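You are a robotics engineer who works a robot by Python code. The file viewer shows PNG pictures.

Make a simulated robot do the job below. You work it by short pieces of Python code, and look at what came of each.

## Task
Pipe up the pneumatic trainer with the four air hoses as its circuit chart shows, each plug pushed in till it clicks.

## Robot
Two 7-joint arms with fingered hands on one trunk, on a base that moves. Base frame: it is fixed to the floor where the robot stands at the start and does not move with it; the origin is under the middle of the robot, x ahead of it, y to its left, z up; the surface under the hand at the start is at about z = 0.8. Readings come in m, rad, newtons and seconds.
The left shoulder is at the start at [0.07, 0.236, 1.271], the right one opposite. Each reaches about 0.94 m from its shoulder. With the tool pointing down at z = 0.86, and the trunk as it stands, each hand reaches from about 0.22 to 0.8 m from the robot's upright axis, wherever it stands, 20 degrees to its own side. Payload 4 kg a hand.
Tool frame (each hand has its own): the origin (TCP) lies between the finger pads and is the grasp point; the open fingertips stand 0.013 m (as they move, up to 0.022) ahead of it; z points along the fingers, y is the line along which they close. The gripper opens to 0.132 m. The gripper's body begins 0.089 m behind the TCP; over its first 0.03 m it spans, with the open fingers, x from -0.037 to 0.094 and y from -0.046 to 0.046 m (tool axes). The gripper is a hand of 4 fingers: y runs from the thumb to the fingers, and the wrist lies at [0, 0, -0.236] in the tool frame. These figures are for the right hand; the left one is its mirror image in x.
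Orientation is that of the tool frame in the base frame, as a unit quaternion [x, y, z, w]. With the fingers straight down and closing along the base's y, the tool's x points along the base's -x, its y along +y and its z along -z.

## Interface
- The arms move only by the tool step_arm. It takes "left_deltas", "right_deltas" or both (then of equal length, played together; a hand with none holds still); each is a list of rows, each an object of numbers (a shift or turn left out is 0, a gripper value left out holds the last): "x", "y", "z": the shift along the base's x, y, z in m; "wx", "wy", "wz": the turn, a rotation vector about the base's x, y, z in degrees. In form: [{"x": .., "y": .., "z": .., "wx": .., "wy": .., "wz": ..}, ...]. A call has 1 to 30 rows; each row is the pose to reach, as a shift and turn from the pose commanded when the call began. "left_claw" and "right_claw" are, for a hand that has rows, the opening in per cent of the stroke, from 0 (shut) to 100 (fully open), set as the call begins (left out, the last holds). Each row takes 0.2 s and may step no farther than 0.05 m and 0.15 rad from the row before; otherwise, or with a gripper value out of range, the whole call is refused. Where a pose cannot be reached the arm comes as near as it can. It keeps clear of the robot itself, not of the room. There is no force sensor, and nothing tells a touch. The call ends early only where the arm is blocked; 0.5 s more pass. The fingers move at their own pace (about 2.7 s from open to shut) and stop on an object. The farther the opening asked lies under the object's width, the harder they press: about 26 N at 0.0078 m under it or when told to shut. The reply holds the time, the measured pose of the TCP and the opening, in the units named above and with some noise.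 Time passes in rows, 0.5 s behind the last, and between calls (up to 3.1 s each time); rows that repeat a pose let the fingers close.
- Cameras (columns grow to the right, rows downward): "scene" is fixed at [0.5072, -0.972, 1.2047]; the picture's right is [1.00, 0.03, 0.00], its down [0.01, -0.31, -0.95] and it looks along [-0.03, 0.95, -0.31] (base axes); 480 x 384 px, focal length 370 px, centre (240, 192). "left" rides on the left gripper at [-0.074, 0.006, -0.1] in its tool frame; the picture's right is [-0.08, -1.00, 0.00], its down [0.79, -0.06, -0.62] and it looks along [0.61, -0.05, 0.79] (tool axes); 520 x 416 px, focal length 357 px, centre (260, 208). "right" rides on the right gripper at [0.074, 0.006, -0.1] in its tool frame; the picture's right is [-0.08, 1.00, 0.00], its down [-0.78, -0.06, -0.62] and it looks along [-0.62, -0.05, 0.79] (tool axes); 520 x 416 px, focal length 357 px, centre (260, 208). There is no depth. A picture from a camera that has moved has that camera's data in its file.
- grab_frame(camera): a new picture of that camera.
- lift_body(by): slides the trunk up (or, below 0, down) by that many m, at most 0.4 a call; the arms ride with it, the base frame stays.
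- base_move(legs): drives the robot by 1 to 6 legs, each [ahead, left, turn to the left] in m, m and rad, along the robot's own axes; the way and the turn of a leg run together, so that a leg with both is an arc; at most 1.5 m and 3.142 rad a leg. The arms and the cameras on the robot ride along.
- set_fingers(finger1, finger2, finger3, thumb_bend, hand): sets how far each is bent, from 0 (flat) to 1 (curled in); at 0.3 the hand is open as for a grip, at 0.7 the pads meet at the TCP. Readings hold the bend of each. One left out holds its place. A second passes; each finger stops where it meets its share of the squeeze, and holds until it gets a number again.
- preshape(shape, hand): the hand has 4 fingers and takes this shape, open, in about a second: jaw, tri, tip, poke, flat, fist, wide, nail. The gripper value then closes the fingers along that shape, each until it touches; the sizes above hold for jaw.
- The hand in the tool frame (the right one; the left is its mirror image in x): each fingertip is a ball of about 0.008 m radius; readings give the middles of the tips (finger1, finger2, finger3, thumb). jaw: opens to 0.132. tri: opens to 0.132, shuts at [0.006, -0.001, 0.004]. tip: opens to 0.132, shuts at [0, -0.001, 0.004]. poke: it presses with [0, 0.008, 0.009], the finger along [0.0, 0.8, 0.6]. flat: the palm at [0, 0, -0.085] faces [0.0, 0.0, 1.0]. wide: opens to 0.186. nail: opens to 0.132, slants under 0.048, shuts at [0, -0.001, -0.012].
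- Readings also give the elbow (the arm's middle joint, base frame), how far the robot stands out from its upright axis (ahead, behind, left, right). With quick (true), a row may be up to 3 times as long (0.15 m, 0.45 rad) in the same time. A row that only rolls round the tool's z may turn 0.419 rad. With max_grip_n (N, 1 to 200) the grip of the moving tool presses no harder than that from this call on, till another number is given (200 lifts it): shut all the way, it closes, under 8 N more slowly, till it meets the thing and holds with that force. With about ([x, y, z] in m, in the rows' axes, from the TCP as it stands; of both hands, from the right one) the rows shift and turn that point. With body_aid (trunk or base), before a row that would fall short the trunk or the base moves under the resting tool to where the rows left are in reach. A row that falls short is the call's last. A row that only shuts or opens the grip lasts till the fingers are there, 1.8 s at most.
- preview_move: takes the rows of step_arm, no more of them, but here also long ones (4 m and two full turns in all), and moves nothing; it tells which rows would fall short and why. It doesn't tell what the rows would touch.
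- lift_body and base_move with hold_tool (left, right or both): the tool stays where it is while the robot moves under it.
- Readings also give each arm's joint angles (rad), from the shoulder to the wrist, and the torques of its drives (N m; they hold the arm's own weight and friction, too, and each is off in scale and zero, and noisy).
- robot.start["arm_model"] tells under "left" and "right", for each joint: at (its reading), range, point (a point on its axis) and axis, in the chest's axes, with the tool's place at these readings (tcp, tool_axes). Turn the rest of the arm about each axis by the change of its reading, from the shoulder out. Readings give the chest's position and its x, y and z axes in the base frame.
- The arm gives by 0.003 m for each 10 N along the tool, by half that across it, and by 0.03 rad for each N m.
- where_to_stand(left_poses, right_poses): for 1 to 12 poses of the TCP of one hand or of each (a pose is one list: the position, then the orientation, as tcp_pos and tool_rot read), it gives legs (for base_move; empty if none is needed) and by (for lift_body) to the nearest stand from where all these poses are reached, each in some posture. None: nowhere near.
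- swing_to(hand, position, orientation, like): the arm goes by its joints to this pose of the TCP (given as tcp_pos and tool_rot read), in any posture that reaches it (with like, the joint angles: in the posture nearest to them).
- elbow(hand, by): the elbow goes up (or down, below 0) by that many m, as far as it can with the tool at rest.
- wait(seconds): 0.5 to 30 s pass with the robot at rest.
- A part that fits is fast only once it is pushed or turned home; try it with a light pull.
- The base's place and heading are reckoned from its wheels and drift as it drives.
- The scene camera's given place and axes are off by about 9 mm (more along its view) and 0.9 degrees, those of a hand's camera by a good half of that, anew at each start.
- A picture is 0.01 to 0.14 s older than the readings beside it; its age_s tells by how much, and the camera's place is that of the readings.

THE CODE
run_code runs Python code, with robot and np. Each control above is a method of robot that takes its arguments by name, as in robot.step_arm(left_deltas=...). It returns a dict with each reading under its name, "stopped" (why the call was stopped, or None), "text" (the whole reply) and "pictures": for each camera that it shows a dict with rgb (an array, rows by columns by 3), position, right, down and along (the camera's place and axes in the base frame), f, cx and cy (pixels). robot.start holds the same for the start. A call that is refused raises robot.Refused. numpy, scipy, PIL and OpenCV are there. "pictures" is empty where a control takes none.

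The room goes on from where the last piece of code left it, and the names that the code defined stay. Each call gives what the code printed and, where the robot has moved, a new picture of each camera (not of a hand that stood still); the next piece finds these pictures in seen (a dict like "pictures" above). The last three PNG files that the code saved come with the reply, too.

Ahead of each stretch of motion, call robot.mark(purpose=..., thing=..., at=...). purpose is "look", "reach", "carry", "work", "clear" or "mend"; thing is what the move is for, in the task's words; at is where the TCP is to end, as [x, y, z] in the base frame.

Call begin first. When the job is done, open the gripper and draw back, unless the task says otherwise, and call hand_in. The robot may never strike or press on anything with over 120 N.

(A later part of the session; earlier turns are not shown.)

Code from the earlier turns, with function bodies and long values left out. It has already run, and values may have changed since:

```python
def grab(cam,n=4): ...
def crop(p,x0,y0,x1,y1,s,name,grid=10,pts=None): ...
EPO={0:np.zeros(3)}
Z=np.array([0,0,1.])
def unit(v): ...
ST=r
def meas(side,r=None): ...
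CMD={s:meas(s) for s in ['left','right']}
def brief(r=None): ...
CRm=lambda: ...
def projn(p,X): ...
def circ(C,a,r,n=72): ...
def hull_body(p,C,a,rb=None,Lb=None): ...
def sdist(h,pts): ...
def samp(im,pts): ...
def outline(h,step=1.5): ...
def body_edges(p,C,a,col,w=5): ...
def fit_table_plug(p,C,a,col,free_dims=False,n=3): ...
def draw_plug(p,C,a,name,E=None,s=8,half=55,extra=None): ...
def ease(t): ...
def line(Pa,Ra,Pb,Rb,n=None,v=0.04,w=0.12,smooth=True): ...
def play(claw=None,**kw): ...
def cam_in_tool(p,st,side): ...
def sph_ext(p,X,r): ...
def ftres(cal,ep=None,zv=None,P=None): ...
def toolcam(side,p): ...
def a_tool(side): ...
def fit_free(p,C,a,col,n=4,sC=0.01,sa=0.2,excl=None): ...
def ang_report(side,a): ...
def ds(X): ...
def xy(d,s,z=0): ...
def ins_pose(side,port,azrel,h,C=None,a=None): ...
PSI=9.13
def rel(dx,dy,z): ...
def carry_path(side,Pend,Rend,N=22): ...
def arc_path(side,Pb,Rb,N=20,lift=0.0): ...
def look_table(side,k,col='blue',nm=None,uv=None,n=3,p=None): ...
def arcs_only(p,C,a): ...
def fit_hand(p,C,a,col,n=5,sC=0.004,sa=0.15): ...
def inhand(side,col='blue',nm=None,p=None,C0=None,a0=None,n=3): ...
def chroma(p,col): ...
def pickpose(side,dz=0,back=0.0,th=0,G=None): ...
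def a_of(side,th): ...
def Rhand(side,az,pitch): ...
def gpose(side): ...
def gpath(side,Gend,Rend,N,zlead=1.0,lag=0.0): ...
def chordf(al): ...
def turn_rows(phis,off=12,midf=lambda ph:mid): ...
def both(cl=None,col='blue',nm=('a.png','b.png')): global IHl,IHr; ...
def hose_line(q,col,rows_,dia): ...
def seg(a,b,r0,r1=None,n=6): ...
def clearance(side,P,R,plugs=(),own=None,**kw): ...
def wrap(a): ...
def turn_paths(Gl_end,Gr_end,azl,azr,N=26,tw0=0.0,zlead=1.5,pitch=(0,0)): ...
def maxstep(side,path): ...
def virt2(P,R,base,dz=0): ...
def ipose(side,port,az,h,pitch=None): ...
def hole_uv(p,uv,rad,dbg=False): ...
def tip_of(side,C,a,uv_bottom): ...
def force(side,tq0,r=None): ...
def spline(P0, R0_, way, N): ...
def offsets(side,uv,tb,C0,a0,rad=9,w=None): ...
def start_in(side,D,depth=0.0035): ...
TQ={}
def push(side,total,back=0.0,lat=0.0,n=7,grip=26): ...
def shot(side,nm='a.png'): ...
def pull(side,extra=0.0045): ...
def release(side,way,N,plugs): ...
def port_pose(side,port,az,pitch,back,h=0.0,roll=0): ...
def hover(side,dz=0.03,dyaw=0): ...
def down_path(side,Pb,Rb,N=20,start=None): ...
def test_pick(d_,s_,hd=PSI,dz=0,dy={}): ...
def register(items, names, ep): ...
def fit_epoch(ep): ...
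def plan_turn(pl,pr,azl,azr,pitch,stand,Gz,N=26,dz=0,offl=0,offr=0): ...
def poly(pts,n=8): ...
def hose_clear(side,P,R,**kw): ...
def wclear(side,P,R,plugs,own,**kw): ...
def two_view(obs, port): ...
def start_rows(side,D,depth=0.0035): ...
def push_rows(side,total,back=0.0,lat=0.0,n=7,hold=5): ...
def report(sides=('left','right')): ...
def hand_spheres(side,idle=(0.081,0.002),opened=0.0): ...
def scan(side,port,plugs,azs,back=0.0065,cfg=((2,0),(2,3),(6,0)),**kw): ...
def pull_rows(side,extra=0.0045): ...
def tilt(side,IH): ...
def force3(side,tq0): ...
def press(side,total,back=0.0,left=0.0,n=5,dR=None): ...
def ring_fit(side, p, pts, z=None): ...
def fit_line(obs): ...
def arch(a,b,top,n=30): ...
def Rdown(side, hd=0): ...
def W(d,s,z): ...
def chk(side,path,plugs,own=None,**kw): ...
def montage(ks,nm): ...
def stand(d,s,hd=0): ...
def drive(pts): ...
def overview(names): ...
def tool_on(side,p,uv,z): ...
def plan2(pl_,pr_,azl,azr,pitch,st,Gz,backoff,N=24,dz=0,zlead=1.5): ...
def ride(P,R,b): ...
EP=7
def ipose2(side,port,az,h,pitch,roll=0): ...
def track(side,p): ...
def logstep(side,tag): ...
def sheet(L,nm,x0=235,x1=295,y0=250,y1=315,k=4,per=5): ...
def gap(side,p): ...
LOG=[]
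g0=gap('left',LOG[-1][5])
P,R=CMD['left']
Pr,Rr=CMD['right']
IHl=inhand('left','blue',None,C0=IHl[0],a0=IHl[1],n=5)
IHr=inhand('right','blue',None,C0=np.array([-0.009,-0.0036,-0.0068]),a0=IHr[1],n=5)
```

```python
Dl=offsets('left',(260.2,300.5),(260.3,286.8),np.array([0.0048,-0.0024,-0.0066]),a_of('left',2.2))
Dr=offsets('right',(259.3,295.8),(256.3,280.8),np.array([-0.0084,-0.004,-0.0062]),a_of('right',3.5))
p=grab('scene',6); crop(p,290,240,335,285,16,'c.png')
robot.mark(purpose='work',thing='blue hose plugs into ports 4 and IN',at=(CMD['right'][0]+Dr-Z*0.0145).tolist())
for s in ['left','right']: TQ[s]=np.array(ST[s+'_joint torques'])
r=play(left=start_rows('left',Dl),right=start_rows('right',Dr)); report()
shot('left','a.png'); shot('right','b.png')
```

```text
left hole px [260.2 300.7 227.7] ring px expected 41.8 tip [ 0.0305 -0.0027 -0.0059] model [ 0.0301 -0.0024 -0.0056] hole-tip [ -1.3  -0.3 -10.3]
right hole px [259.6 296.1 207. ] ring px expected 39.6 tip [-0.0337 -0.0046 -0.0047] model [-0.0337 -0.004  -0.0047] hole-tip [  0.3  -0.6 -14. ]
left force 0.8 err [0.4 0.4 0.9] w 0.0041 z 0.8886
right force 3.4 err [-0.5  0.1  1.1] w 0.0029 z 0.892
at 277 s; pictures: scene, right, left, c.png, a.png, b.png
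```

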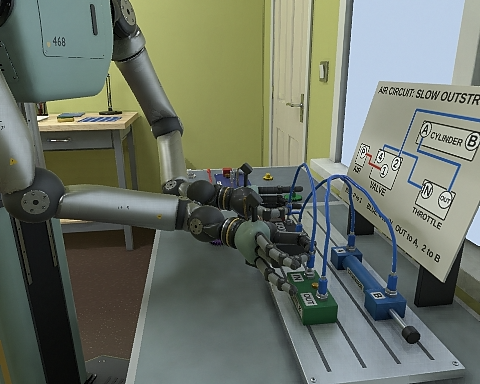

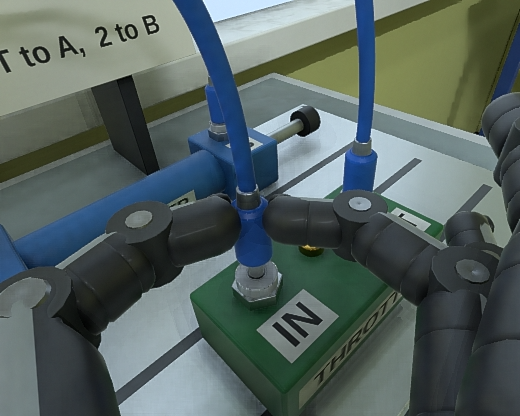

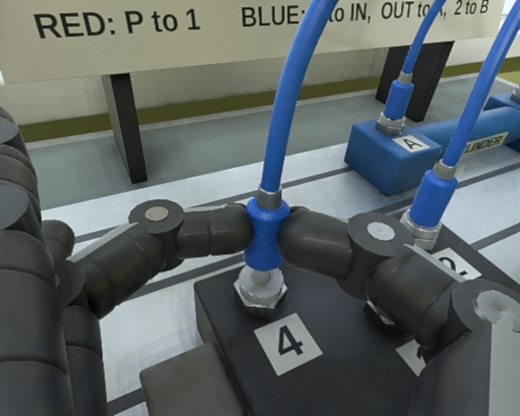

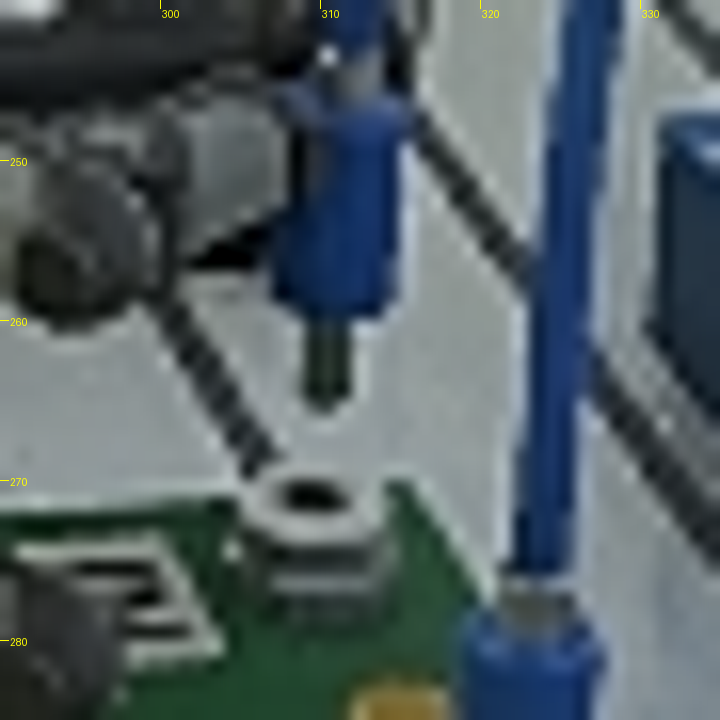

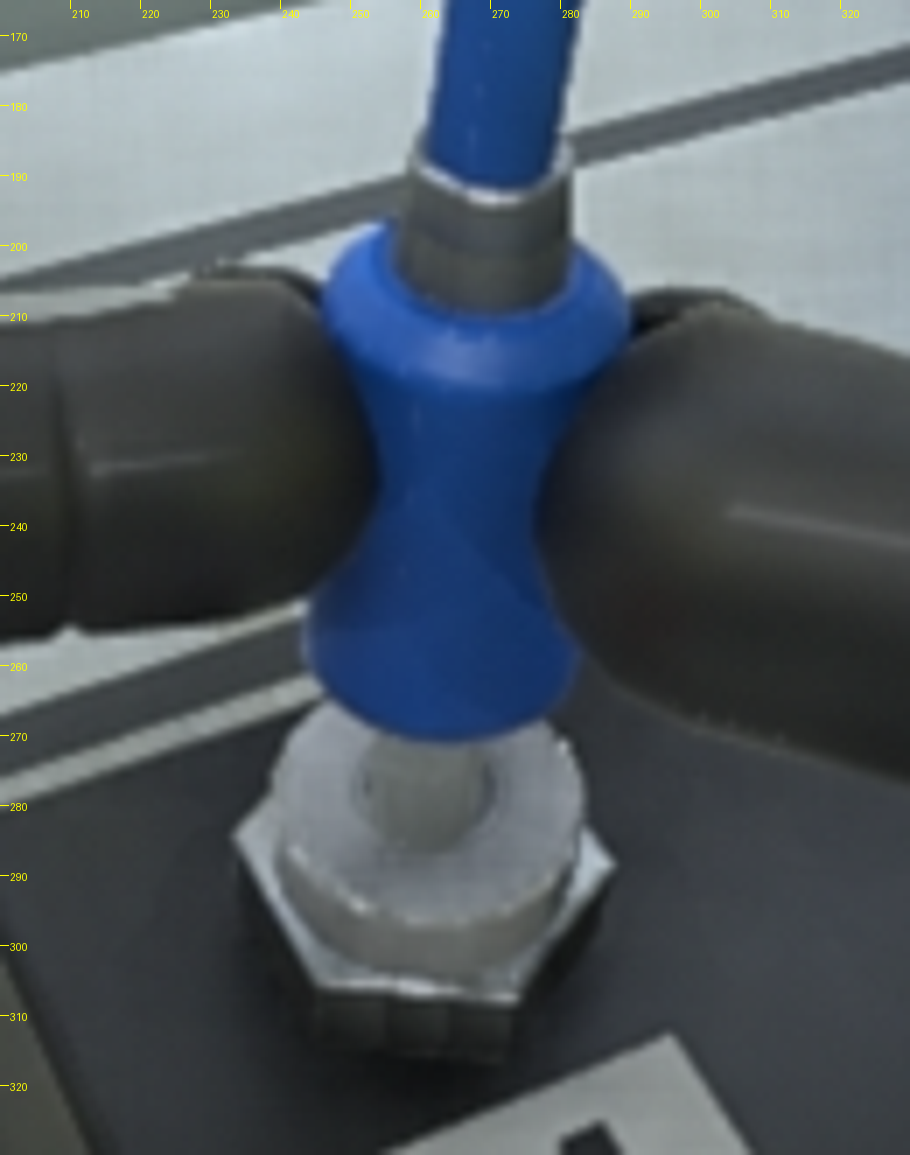

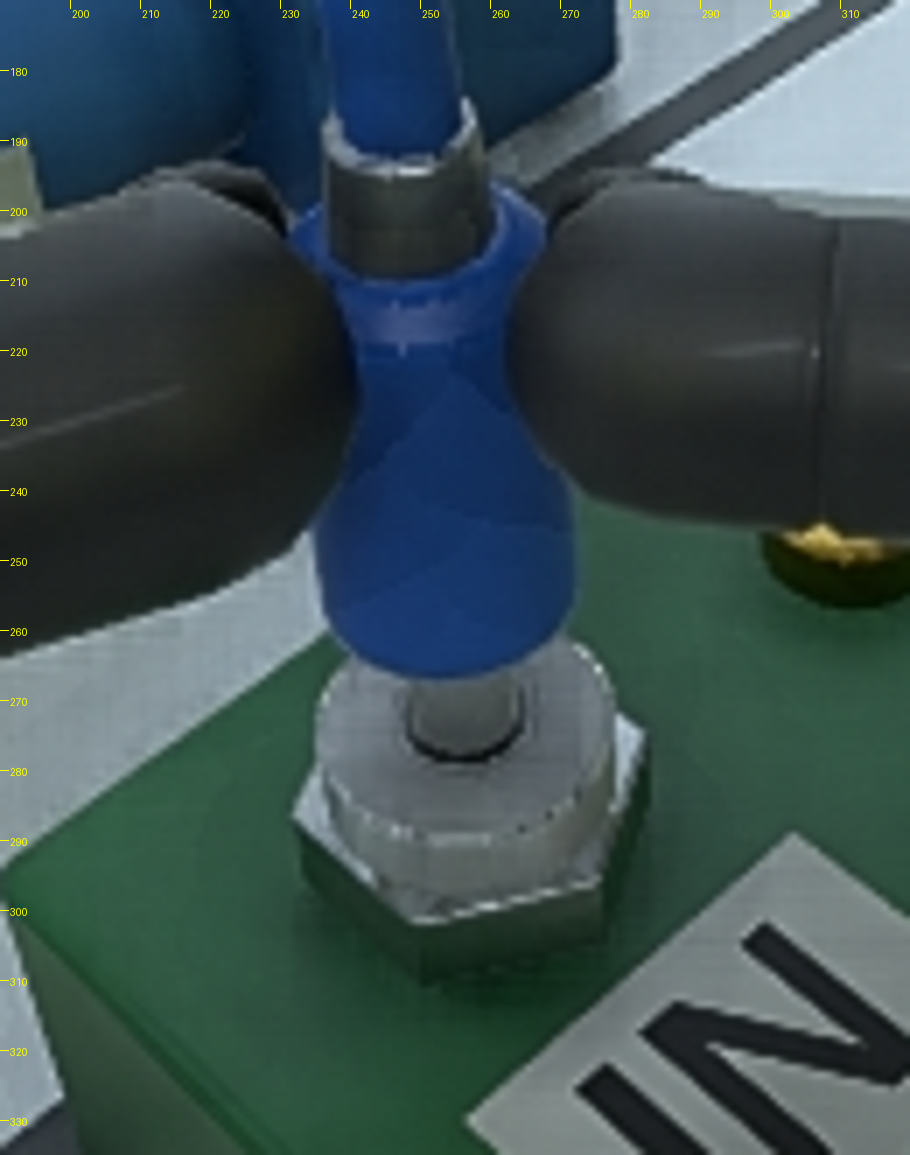

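```python
r=play(left=push_rows('left',0.0215,back=-0.0014,hold=2),right=push_rows('right',0.021,back=0.0,hold=2),max_grip_n=26); report()
pa=shot('left','a.png'); pb=shot('right','b.png'); print(gap('left',pa),gap('right',pb))
```

```text
left force 19.0 err [-1.   0.2 11.2] w 0.0044 z 0.8774
right force 18.3 err [-0.1  0.4 10.9] w 0.0029 z 0.8808
7.5 2.4
at 280 s; pictures: scene, right, left, a.png, b.png
```

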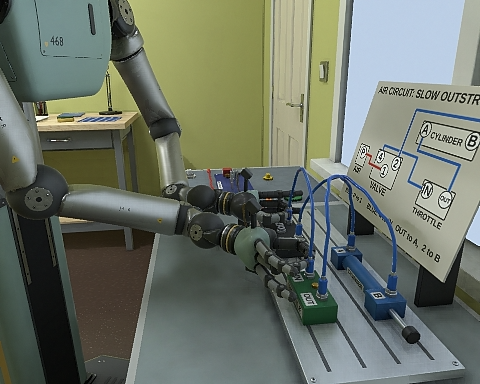

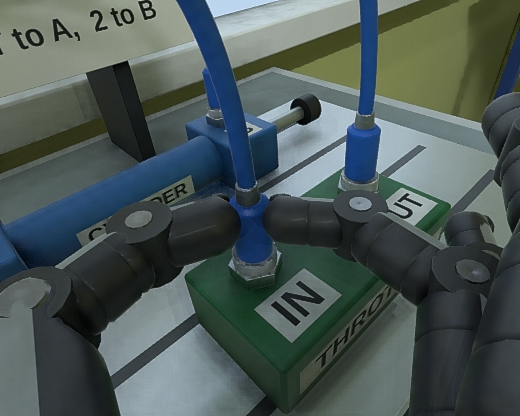

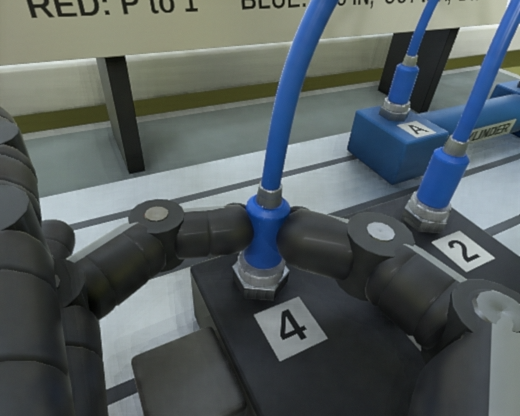

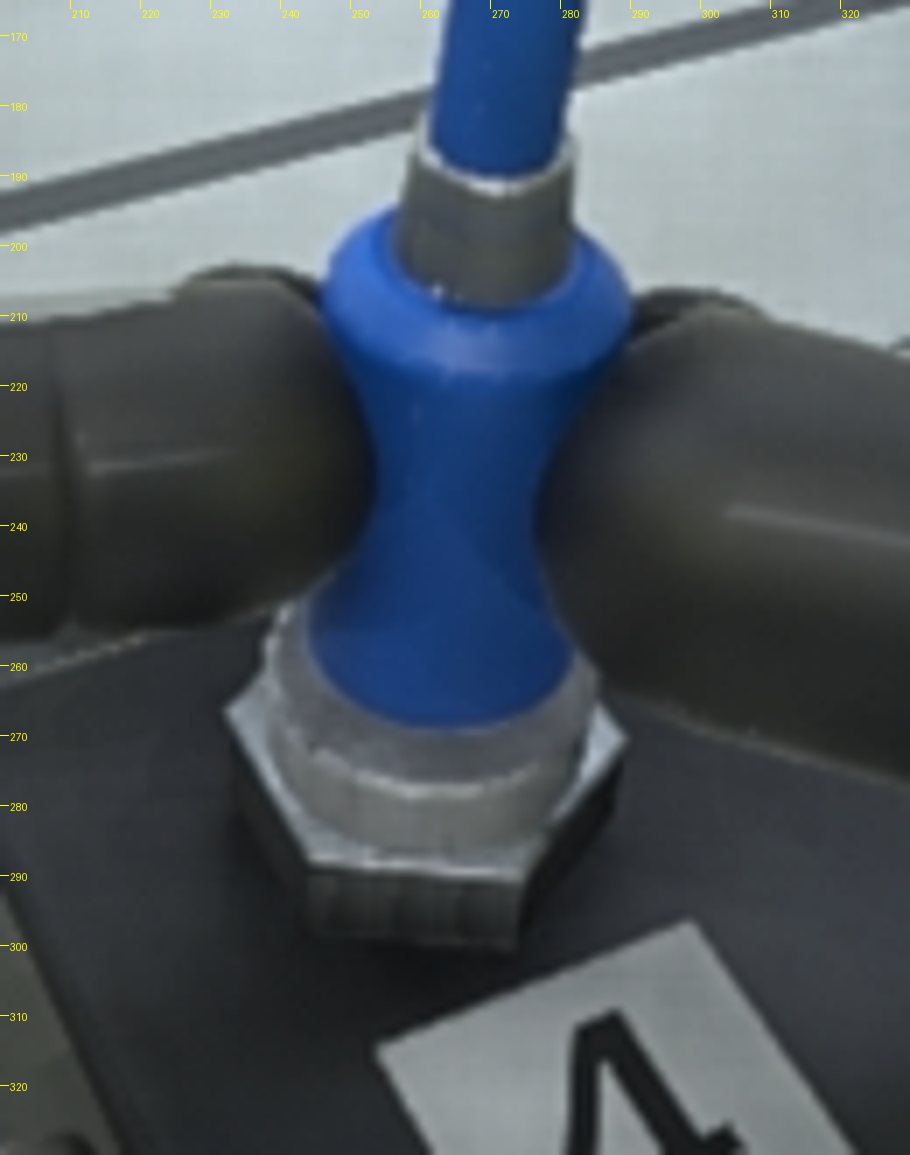

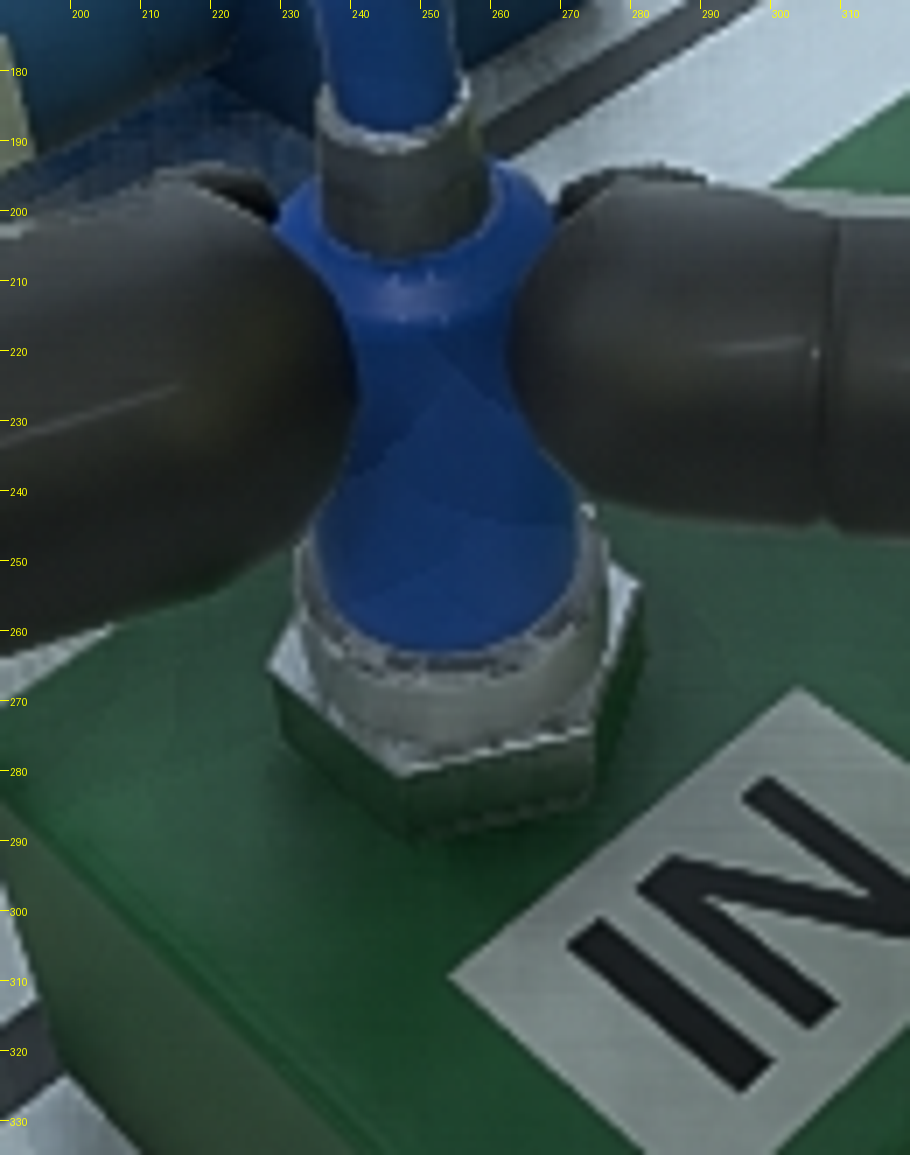

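```python
P,R=CMD['left']; h=unit([R[0,2],R[1,2],0])
r=play(left=[(P-h*0.0006*min(1,2*t)-Z*0.0055*t,R) for t in [0.33,0.66,1]]); report(); print(force3('left',TQ['left']),force3('right',TQ['right']))
pa=shot('left','a.png'); pb=shot('right','b.png'); print(gap('left',pa),gap('right',pb))
p=grab('scene',8); crop(p,295,250,340,305,16,'c.png')
```

```text
left force 26.4 err [-0.3 -0.9 15. ] w 0.0045 z 0.8757
right force 16.1 err [-0.1  0.4 10.9] w 0.0028 z 0.8808
F on hand fwd 8.0 left -4.1 up 26.7 F on hand fwd 2.8 left 1.2 up 16.1
5.3 2.5
at 280 s; pictures: scene, left, a.png, b.png, c.png
```

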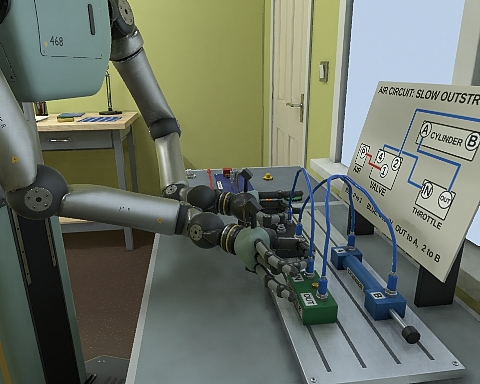

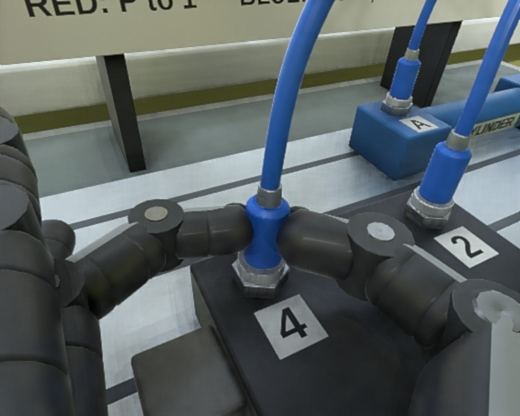

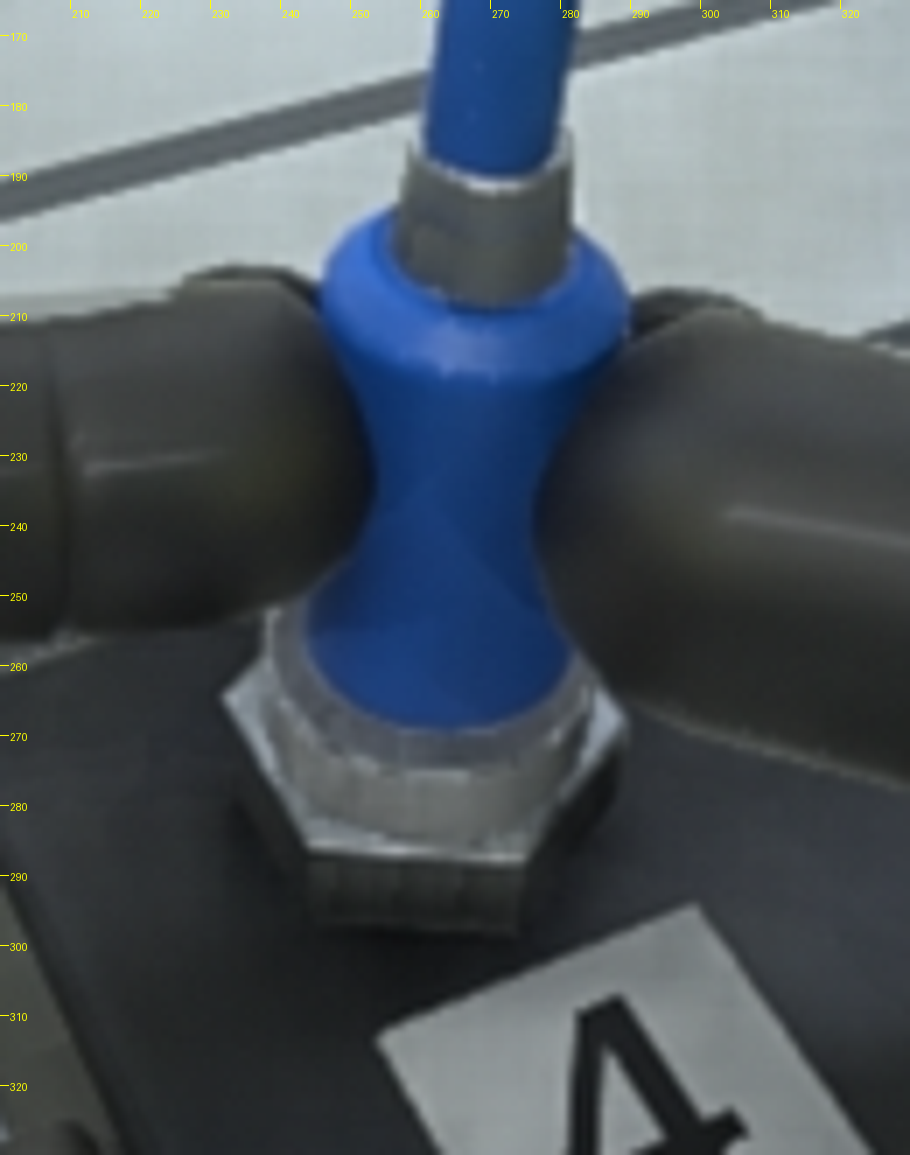

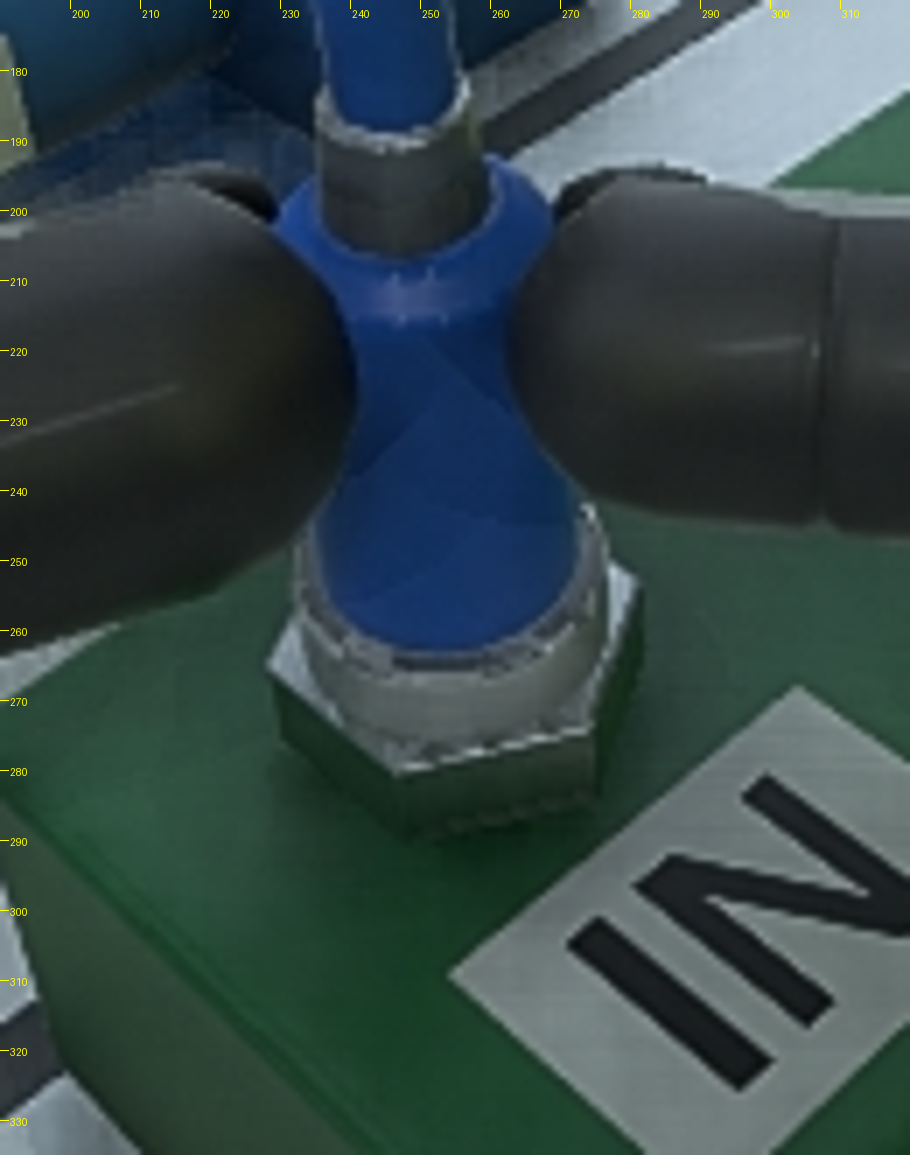

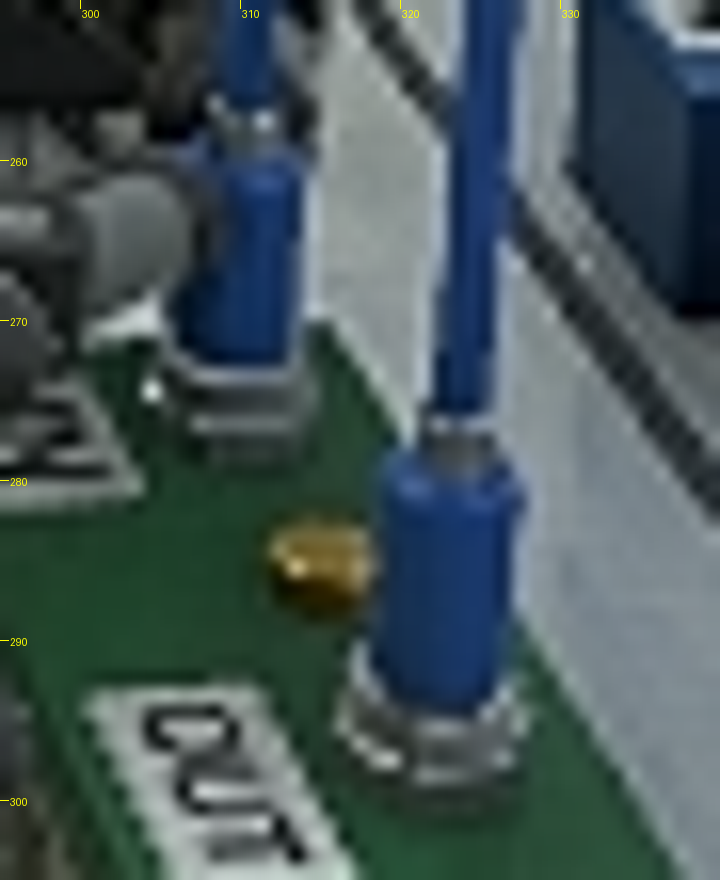

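```python
LOG=[]
robot.mark(purpose='work',thing='blue hose plug in port IN (pull test)',at=meas('right')[0].tolist())
P,R=CMD['right']; r=play(right=[(P+Z*z,R) for z in [0.005,0.0105]]); logstep('right','0'); g0=gap('right',LOG[-1][5]); print(g0)
for k in range(1,7):
    P,R=CMD['right']; r=play(right=[(P+Z*0.002,R)]); logstep('right','+%.1f'%(2*k)); g=gap('right',LOG[-1][5]); print(g)
    if LOG[-1][2]<-15 or g>g0+2.5 or track('right',LOG[-1][5])>268: break
sheet(LOG,'a.png',k=5,y1=305,per=4)
```

```text
0 F -3.6 z 0.8810 cmd 0.8804 bottom px 263.4 F on hand fwd 1.2 left 2.0 up -3.4
2.6
+2.0 F -7.9 z 0.8811 cmd 0.8824 bottom px 264.3 F on hand fwd 1.7 left 3.1 up -7.7
3.0
+4.0 F -8.4 z 0.8835 cmd 0.8844 bottom px 265.7 F on hand fwd 0.9 left 1.0 up -8.4
6.3
at 282 s; pictures: scene, right, a.png
```

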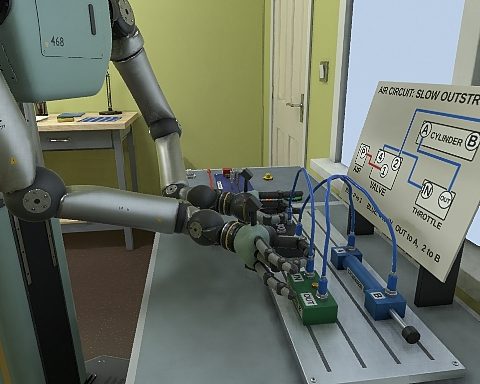

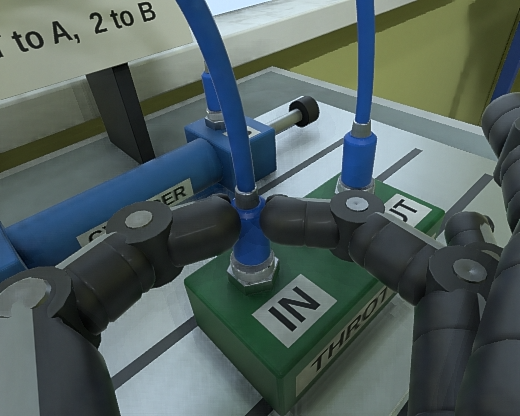

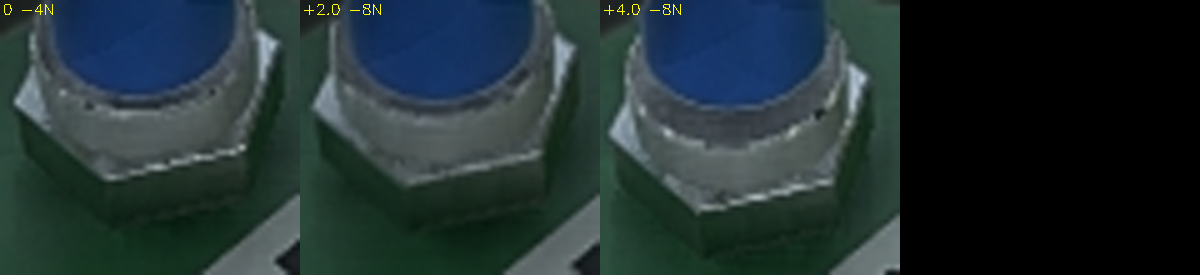

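```python
P,R=CMD['left']; Pr,Rr=CMD['right']; e=meas('left')[0]-P
robot.mark(purpose='mend',thing='blue hose plug in port IN',at=(Pr+Z*0.022).tolist())
R2=Rhand('right',PSI-42-np.degrees(EPO[EP][2]),4.0); T=np.array([-0.0337,-0.0046,-0.0047])
Pe=Pr+Rr@T+Z*0.0215-R2@T
r=play(left=[(P+Z*(0.0145)*t,R) for t in [0.35,0.7,0.92,1]],right=[(Pr+Z*0.0215*t,Rr) for t in [0.15,0.35,0.6,0.85]]+[(Pe,R2)]); report()
pa=shot('left','a.png'); print(gap('left',pa))
IHr=inhand('right','blue',None,C0=np.array([-0.0085,-0.0042,-0.0062]),a0=a_of('right',3.5),n=5); tilt('right',IHr); crop(IHr[2],190,180,320,360,6,'b.png')
p=grab('scene',6); crop(p,290,240,335,285,16,'c.png')
```

```text
left force -0.0 err [-0.3 -0.7  0.9] w 0.0042 z 0.8761
right force 0.1 err [-0.3  0.2 -0.7] w 0.0024 z 0.905
4.6
right C [-0.009  -0.0047 -0.0057] lean 4.1 side -0.1 res 0.05 32 px [250.6 231.9] tip px [256.1 275.8]
pitch 4.0 roll -0.2 stem fwd 0.1 left 0.3
at 285 s; pictures: scene, right, left, a.png, b.png, c.png
```

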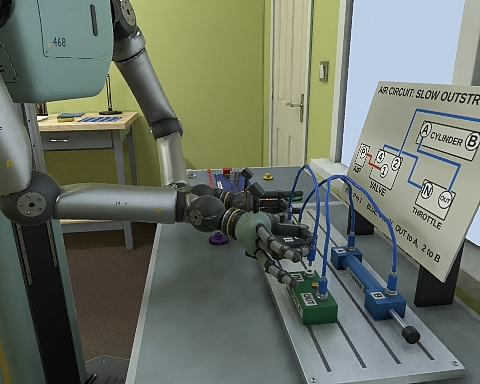

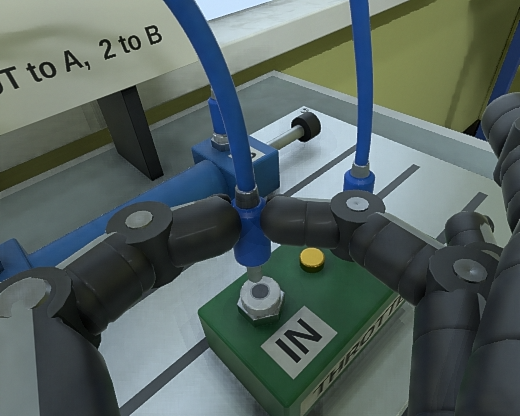

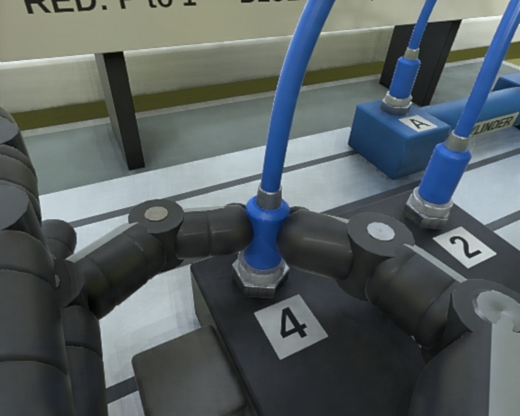

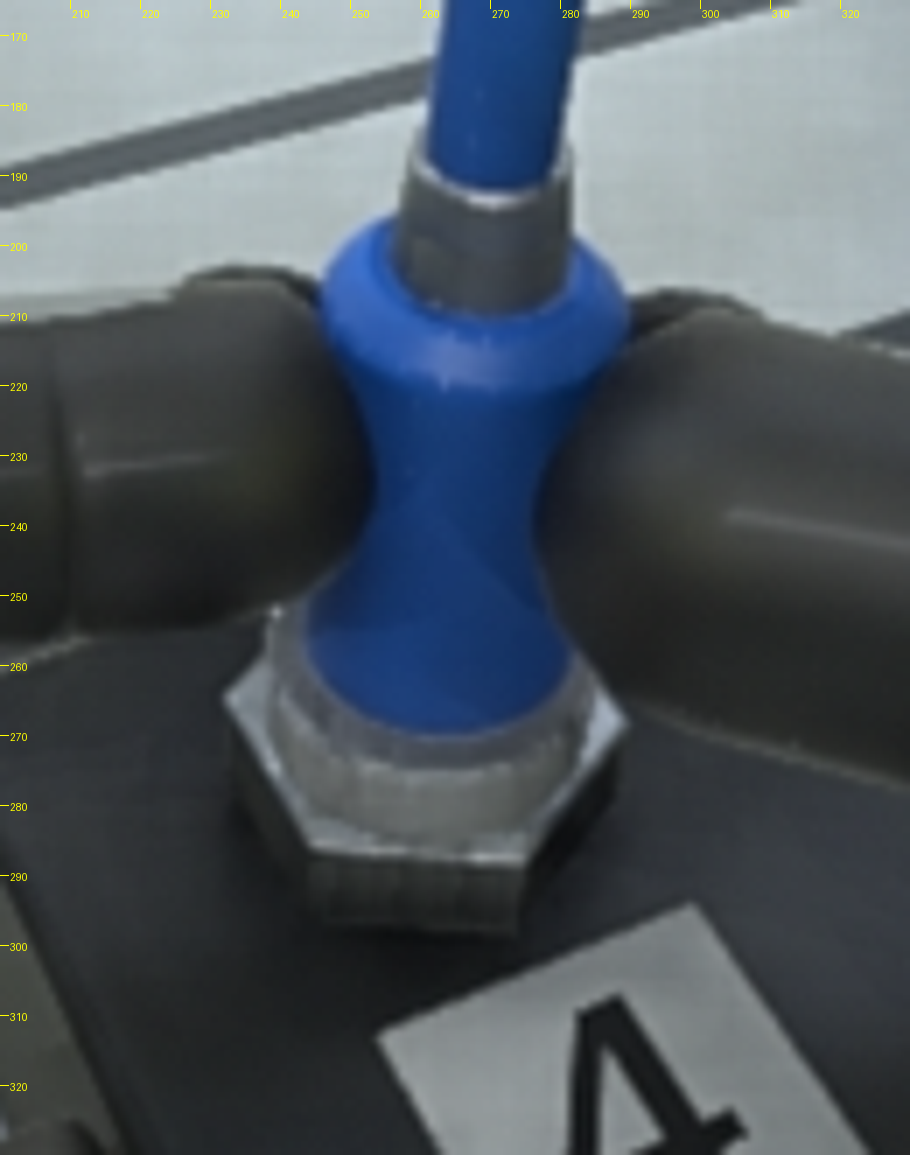

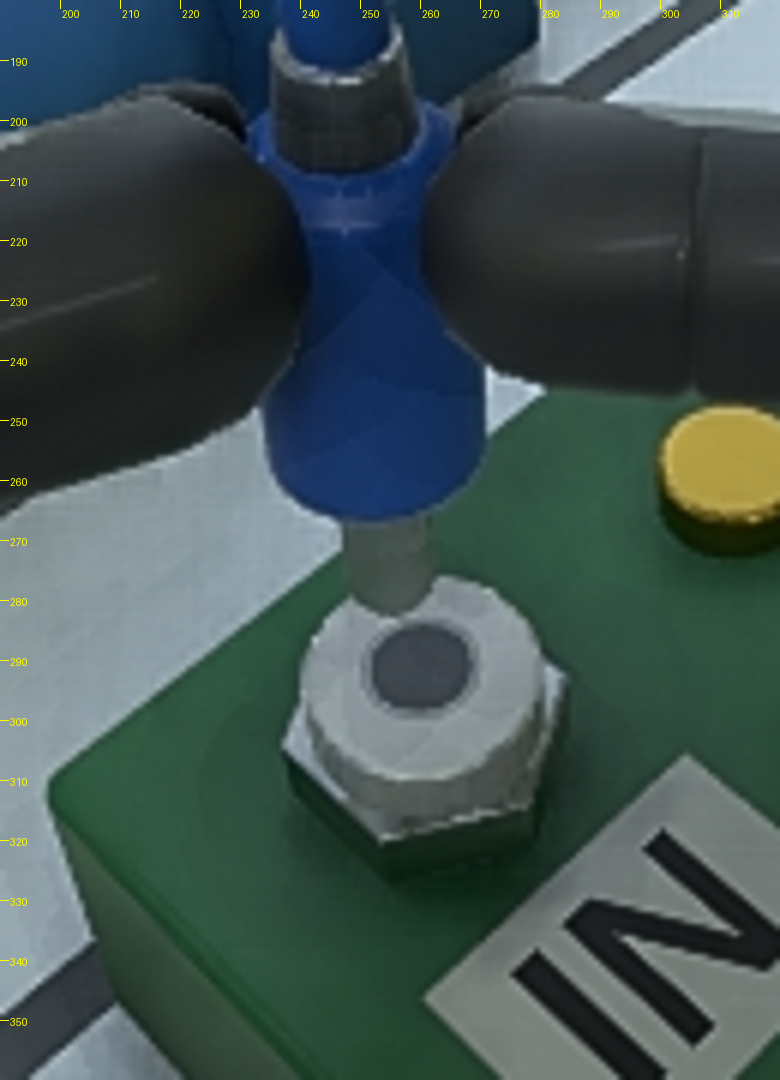

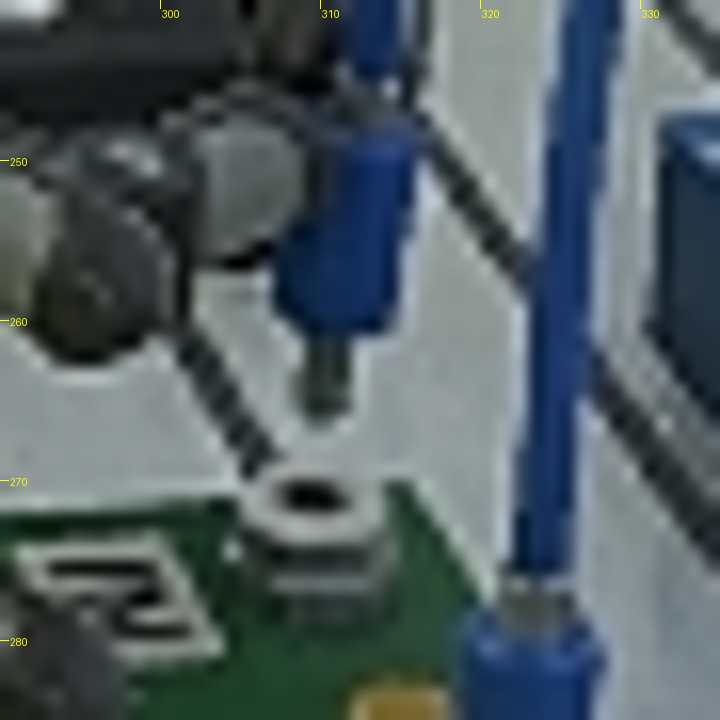

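```python
Dr=offsets('right',(260.2,291),(255.2,282.8),np.array([-0.0088,-0.0046,-0.0058]),a_of('right',2.8))
robot.mark(purpose='work',thing='blue hose plug into port IN',at=(CMD['right'][0]+Dr-Z*0.0145).tolist())
TQ['right']=np.array(ST['right_joint torques']); P,R=CMD['left']
r=play(right=start_rows('right',Dr),left=[(P+Z*z,R) for z in [0.001,0.0018,0.0018,0.0018]]); report()
pa=shot('left','a.png'); print(gap('left',pa)); shot('right','b.png')
```

```text
right hole px [259.7 289.8 246. ] ring px expected 39.7 tip [-0.0345 -0.0051 -0.0049] model [-0.0341 -0.0046 -0.0046] hole-tip [  1.   -1.9 -10.7]
left force -3.8 err [-0.1  0.6  0.5] w 0.0041 z 0.8775
right force 3.9 err [1.2 0.4 0.5] w 0.0024 z 0.8921
4.8
at 286 s; pictures: scene, right, a.png, b.png
```

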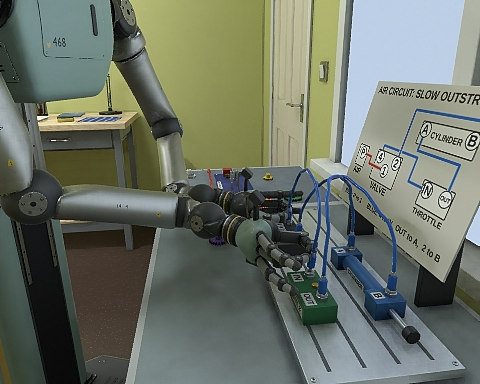

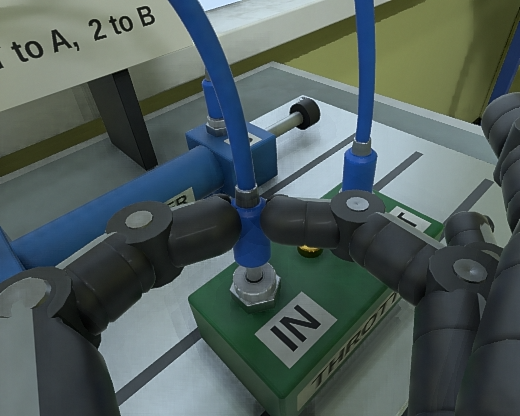

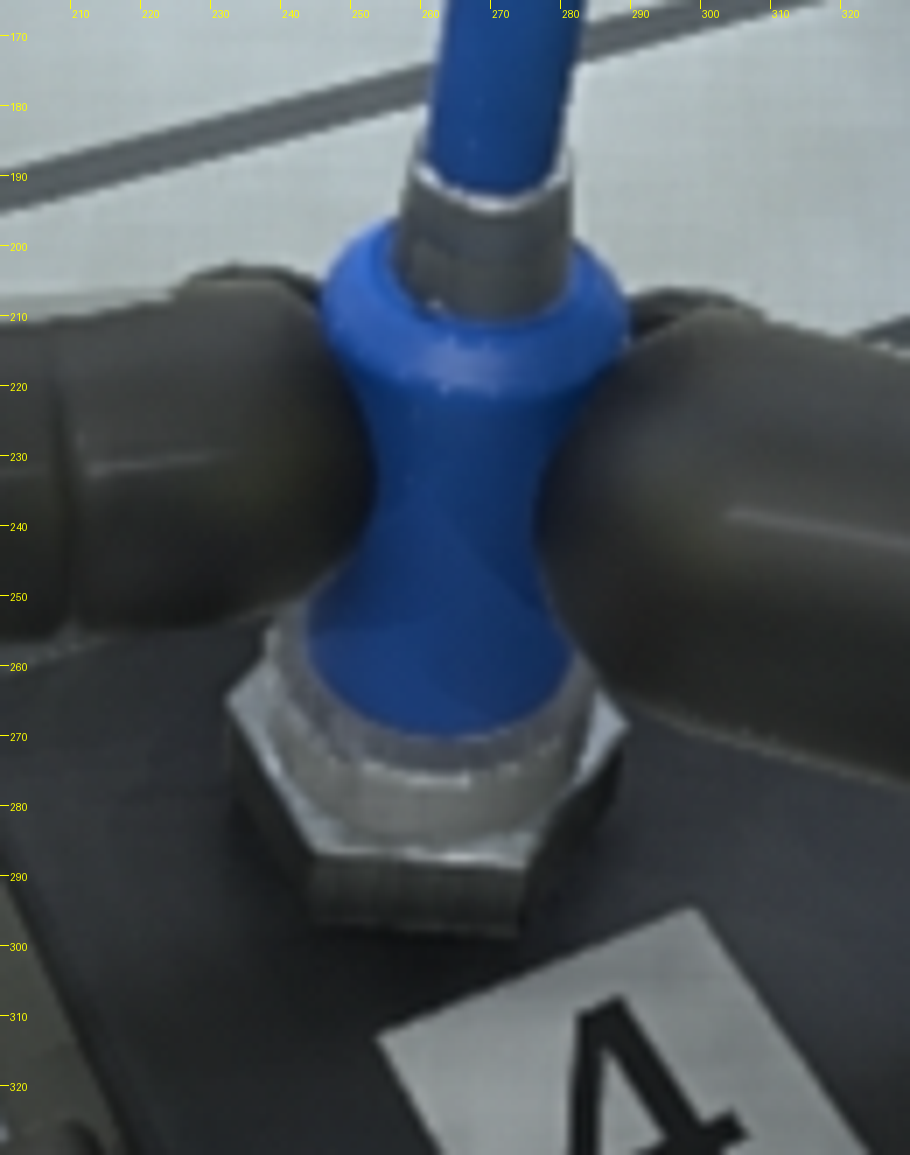

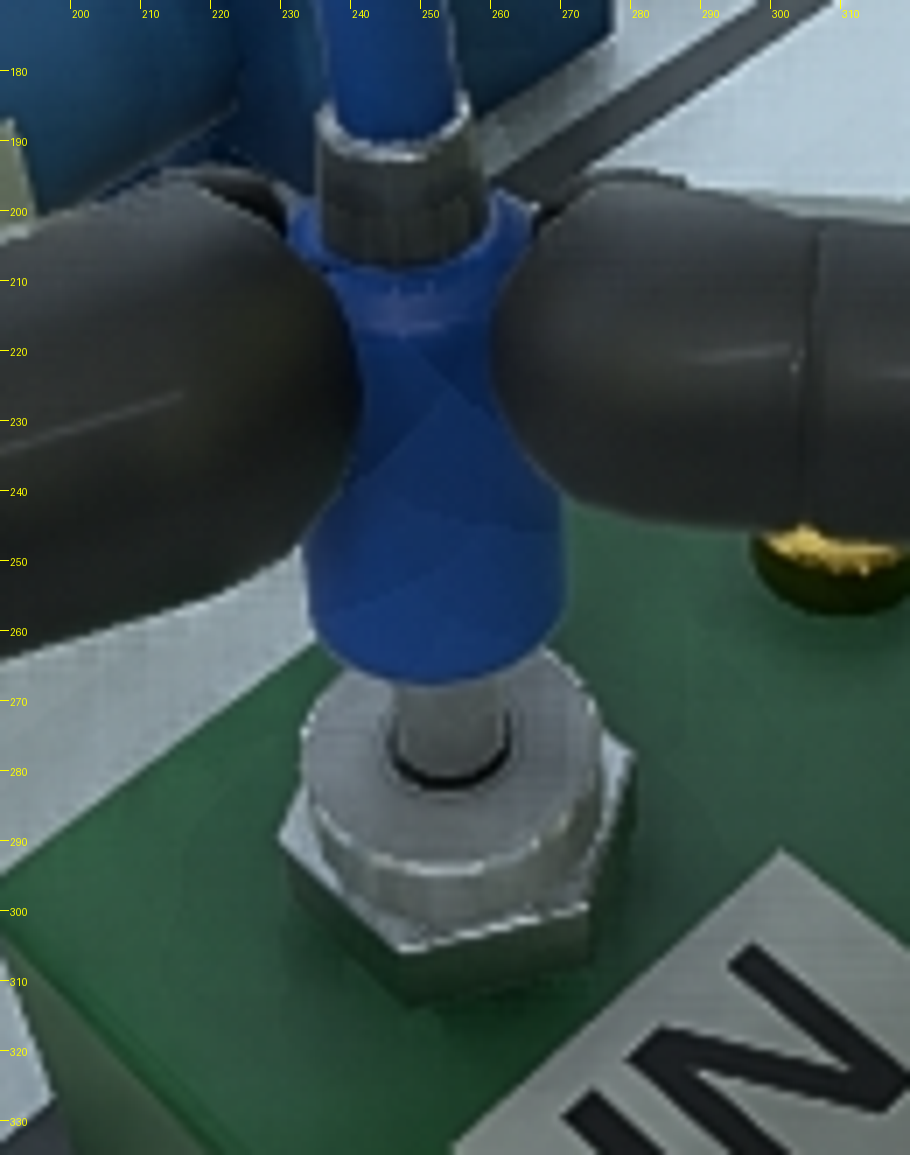

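```python
brief(); report(); print(force3('right',TQ['right']))
pr=shot('right','b.png'); pl=shot('left','a.png'); print(gap('right',pr),gap('left',pl))
```

```text
t 285.8 base [0.0233, -0.1648, -0.192] trunk [-0.815, 0.125]
left [ 0.5993 -0.1467  0.8775] err mm [-0.1  0.6  0.5] deg [ 0.79  0.31 -0.12] w 0.0041 q [ 0.2   0.52 -1.29  1.57  1.05 -0.15  2.1 ] elb [0.23 0.19 1.03]
right [ 0.6125 -0.3942  0.8921] err mm [1.2 0.4 0.5] deg [ 0.04 -0.21  0.49] w 0.0024 q [ 0.1  -0.09 -0.74  1.26  1.11  0.    1.74] elb [ 0.11 -0.37  0.99]
left force -3.8 err [-0.1  0.6  0.5] w 0.0041 z 0.8775
right force 3.9 err [1.2 0.4 0.5] w 0.0024 z 0.8921
F on hand fwd -0.8 left 0.4 up 4.0
code174:4: RuntimeWarning: invalid value encountered in scalar divide
  d=np.diff(g[v0:v0+11]); i=d.argmax(); w=np.clip(d[max(i-1,0):i+2],0,None); return round(float(v0+1+(w*np.arange(max(i-1,0),max(i-1,0)+len(w))).sum()/w.sum()-vb),1)
nan 4.8
at 286 s; pictures: b.png, a.png
```

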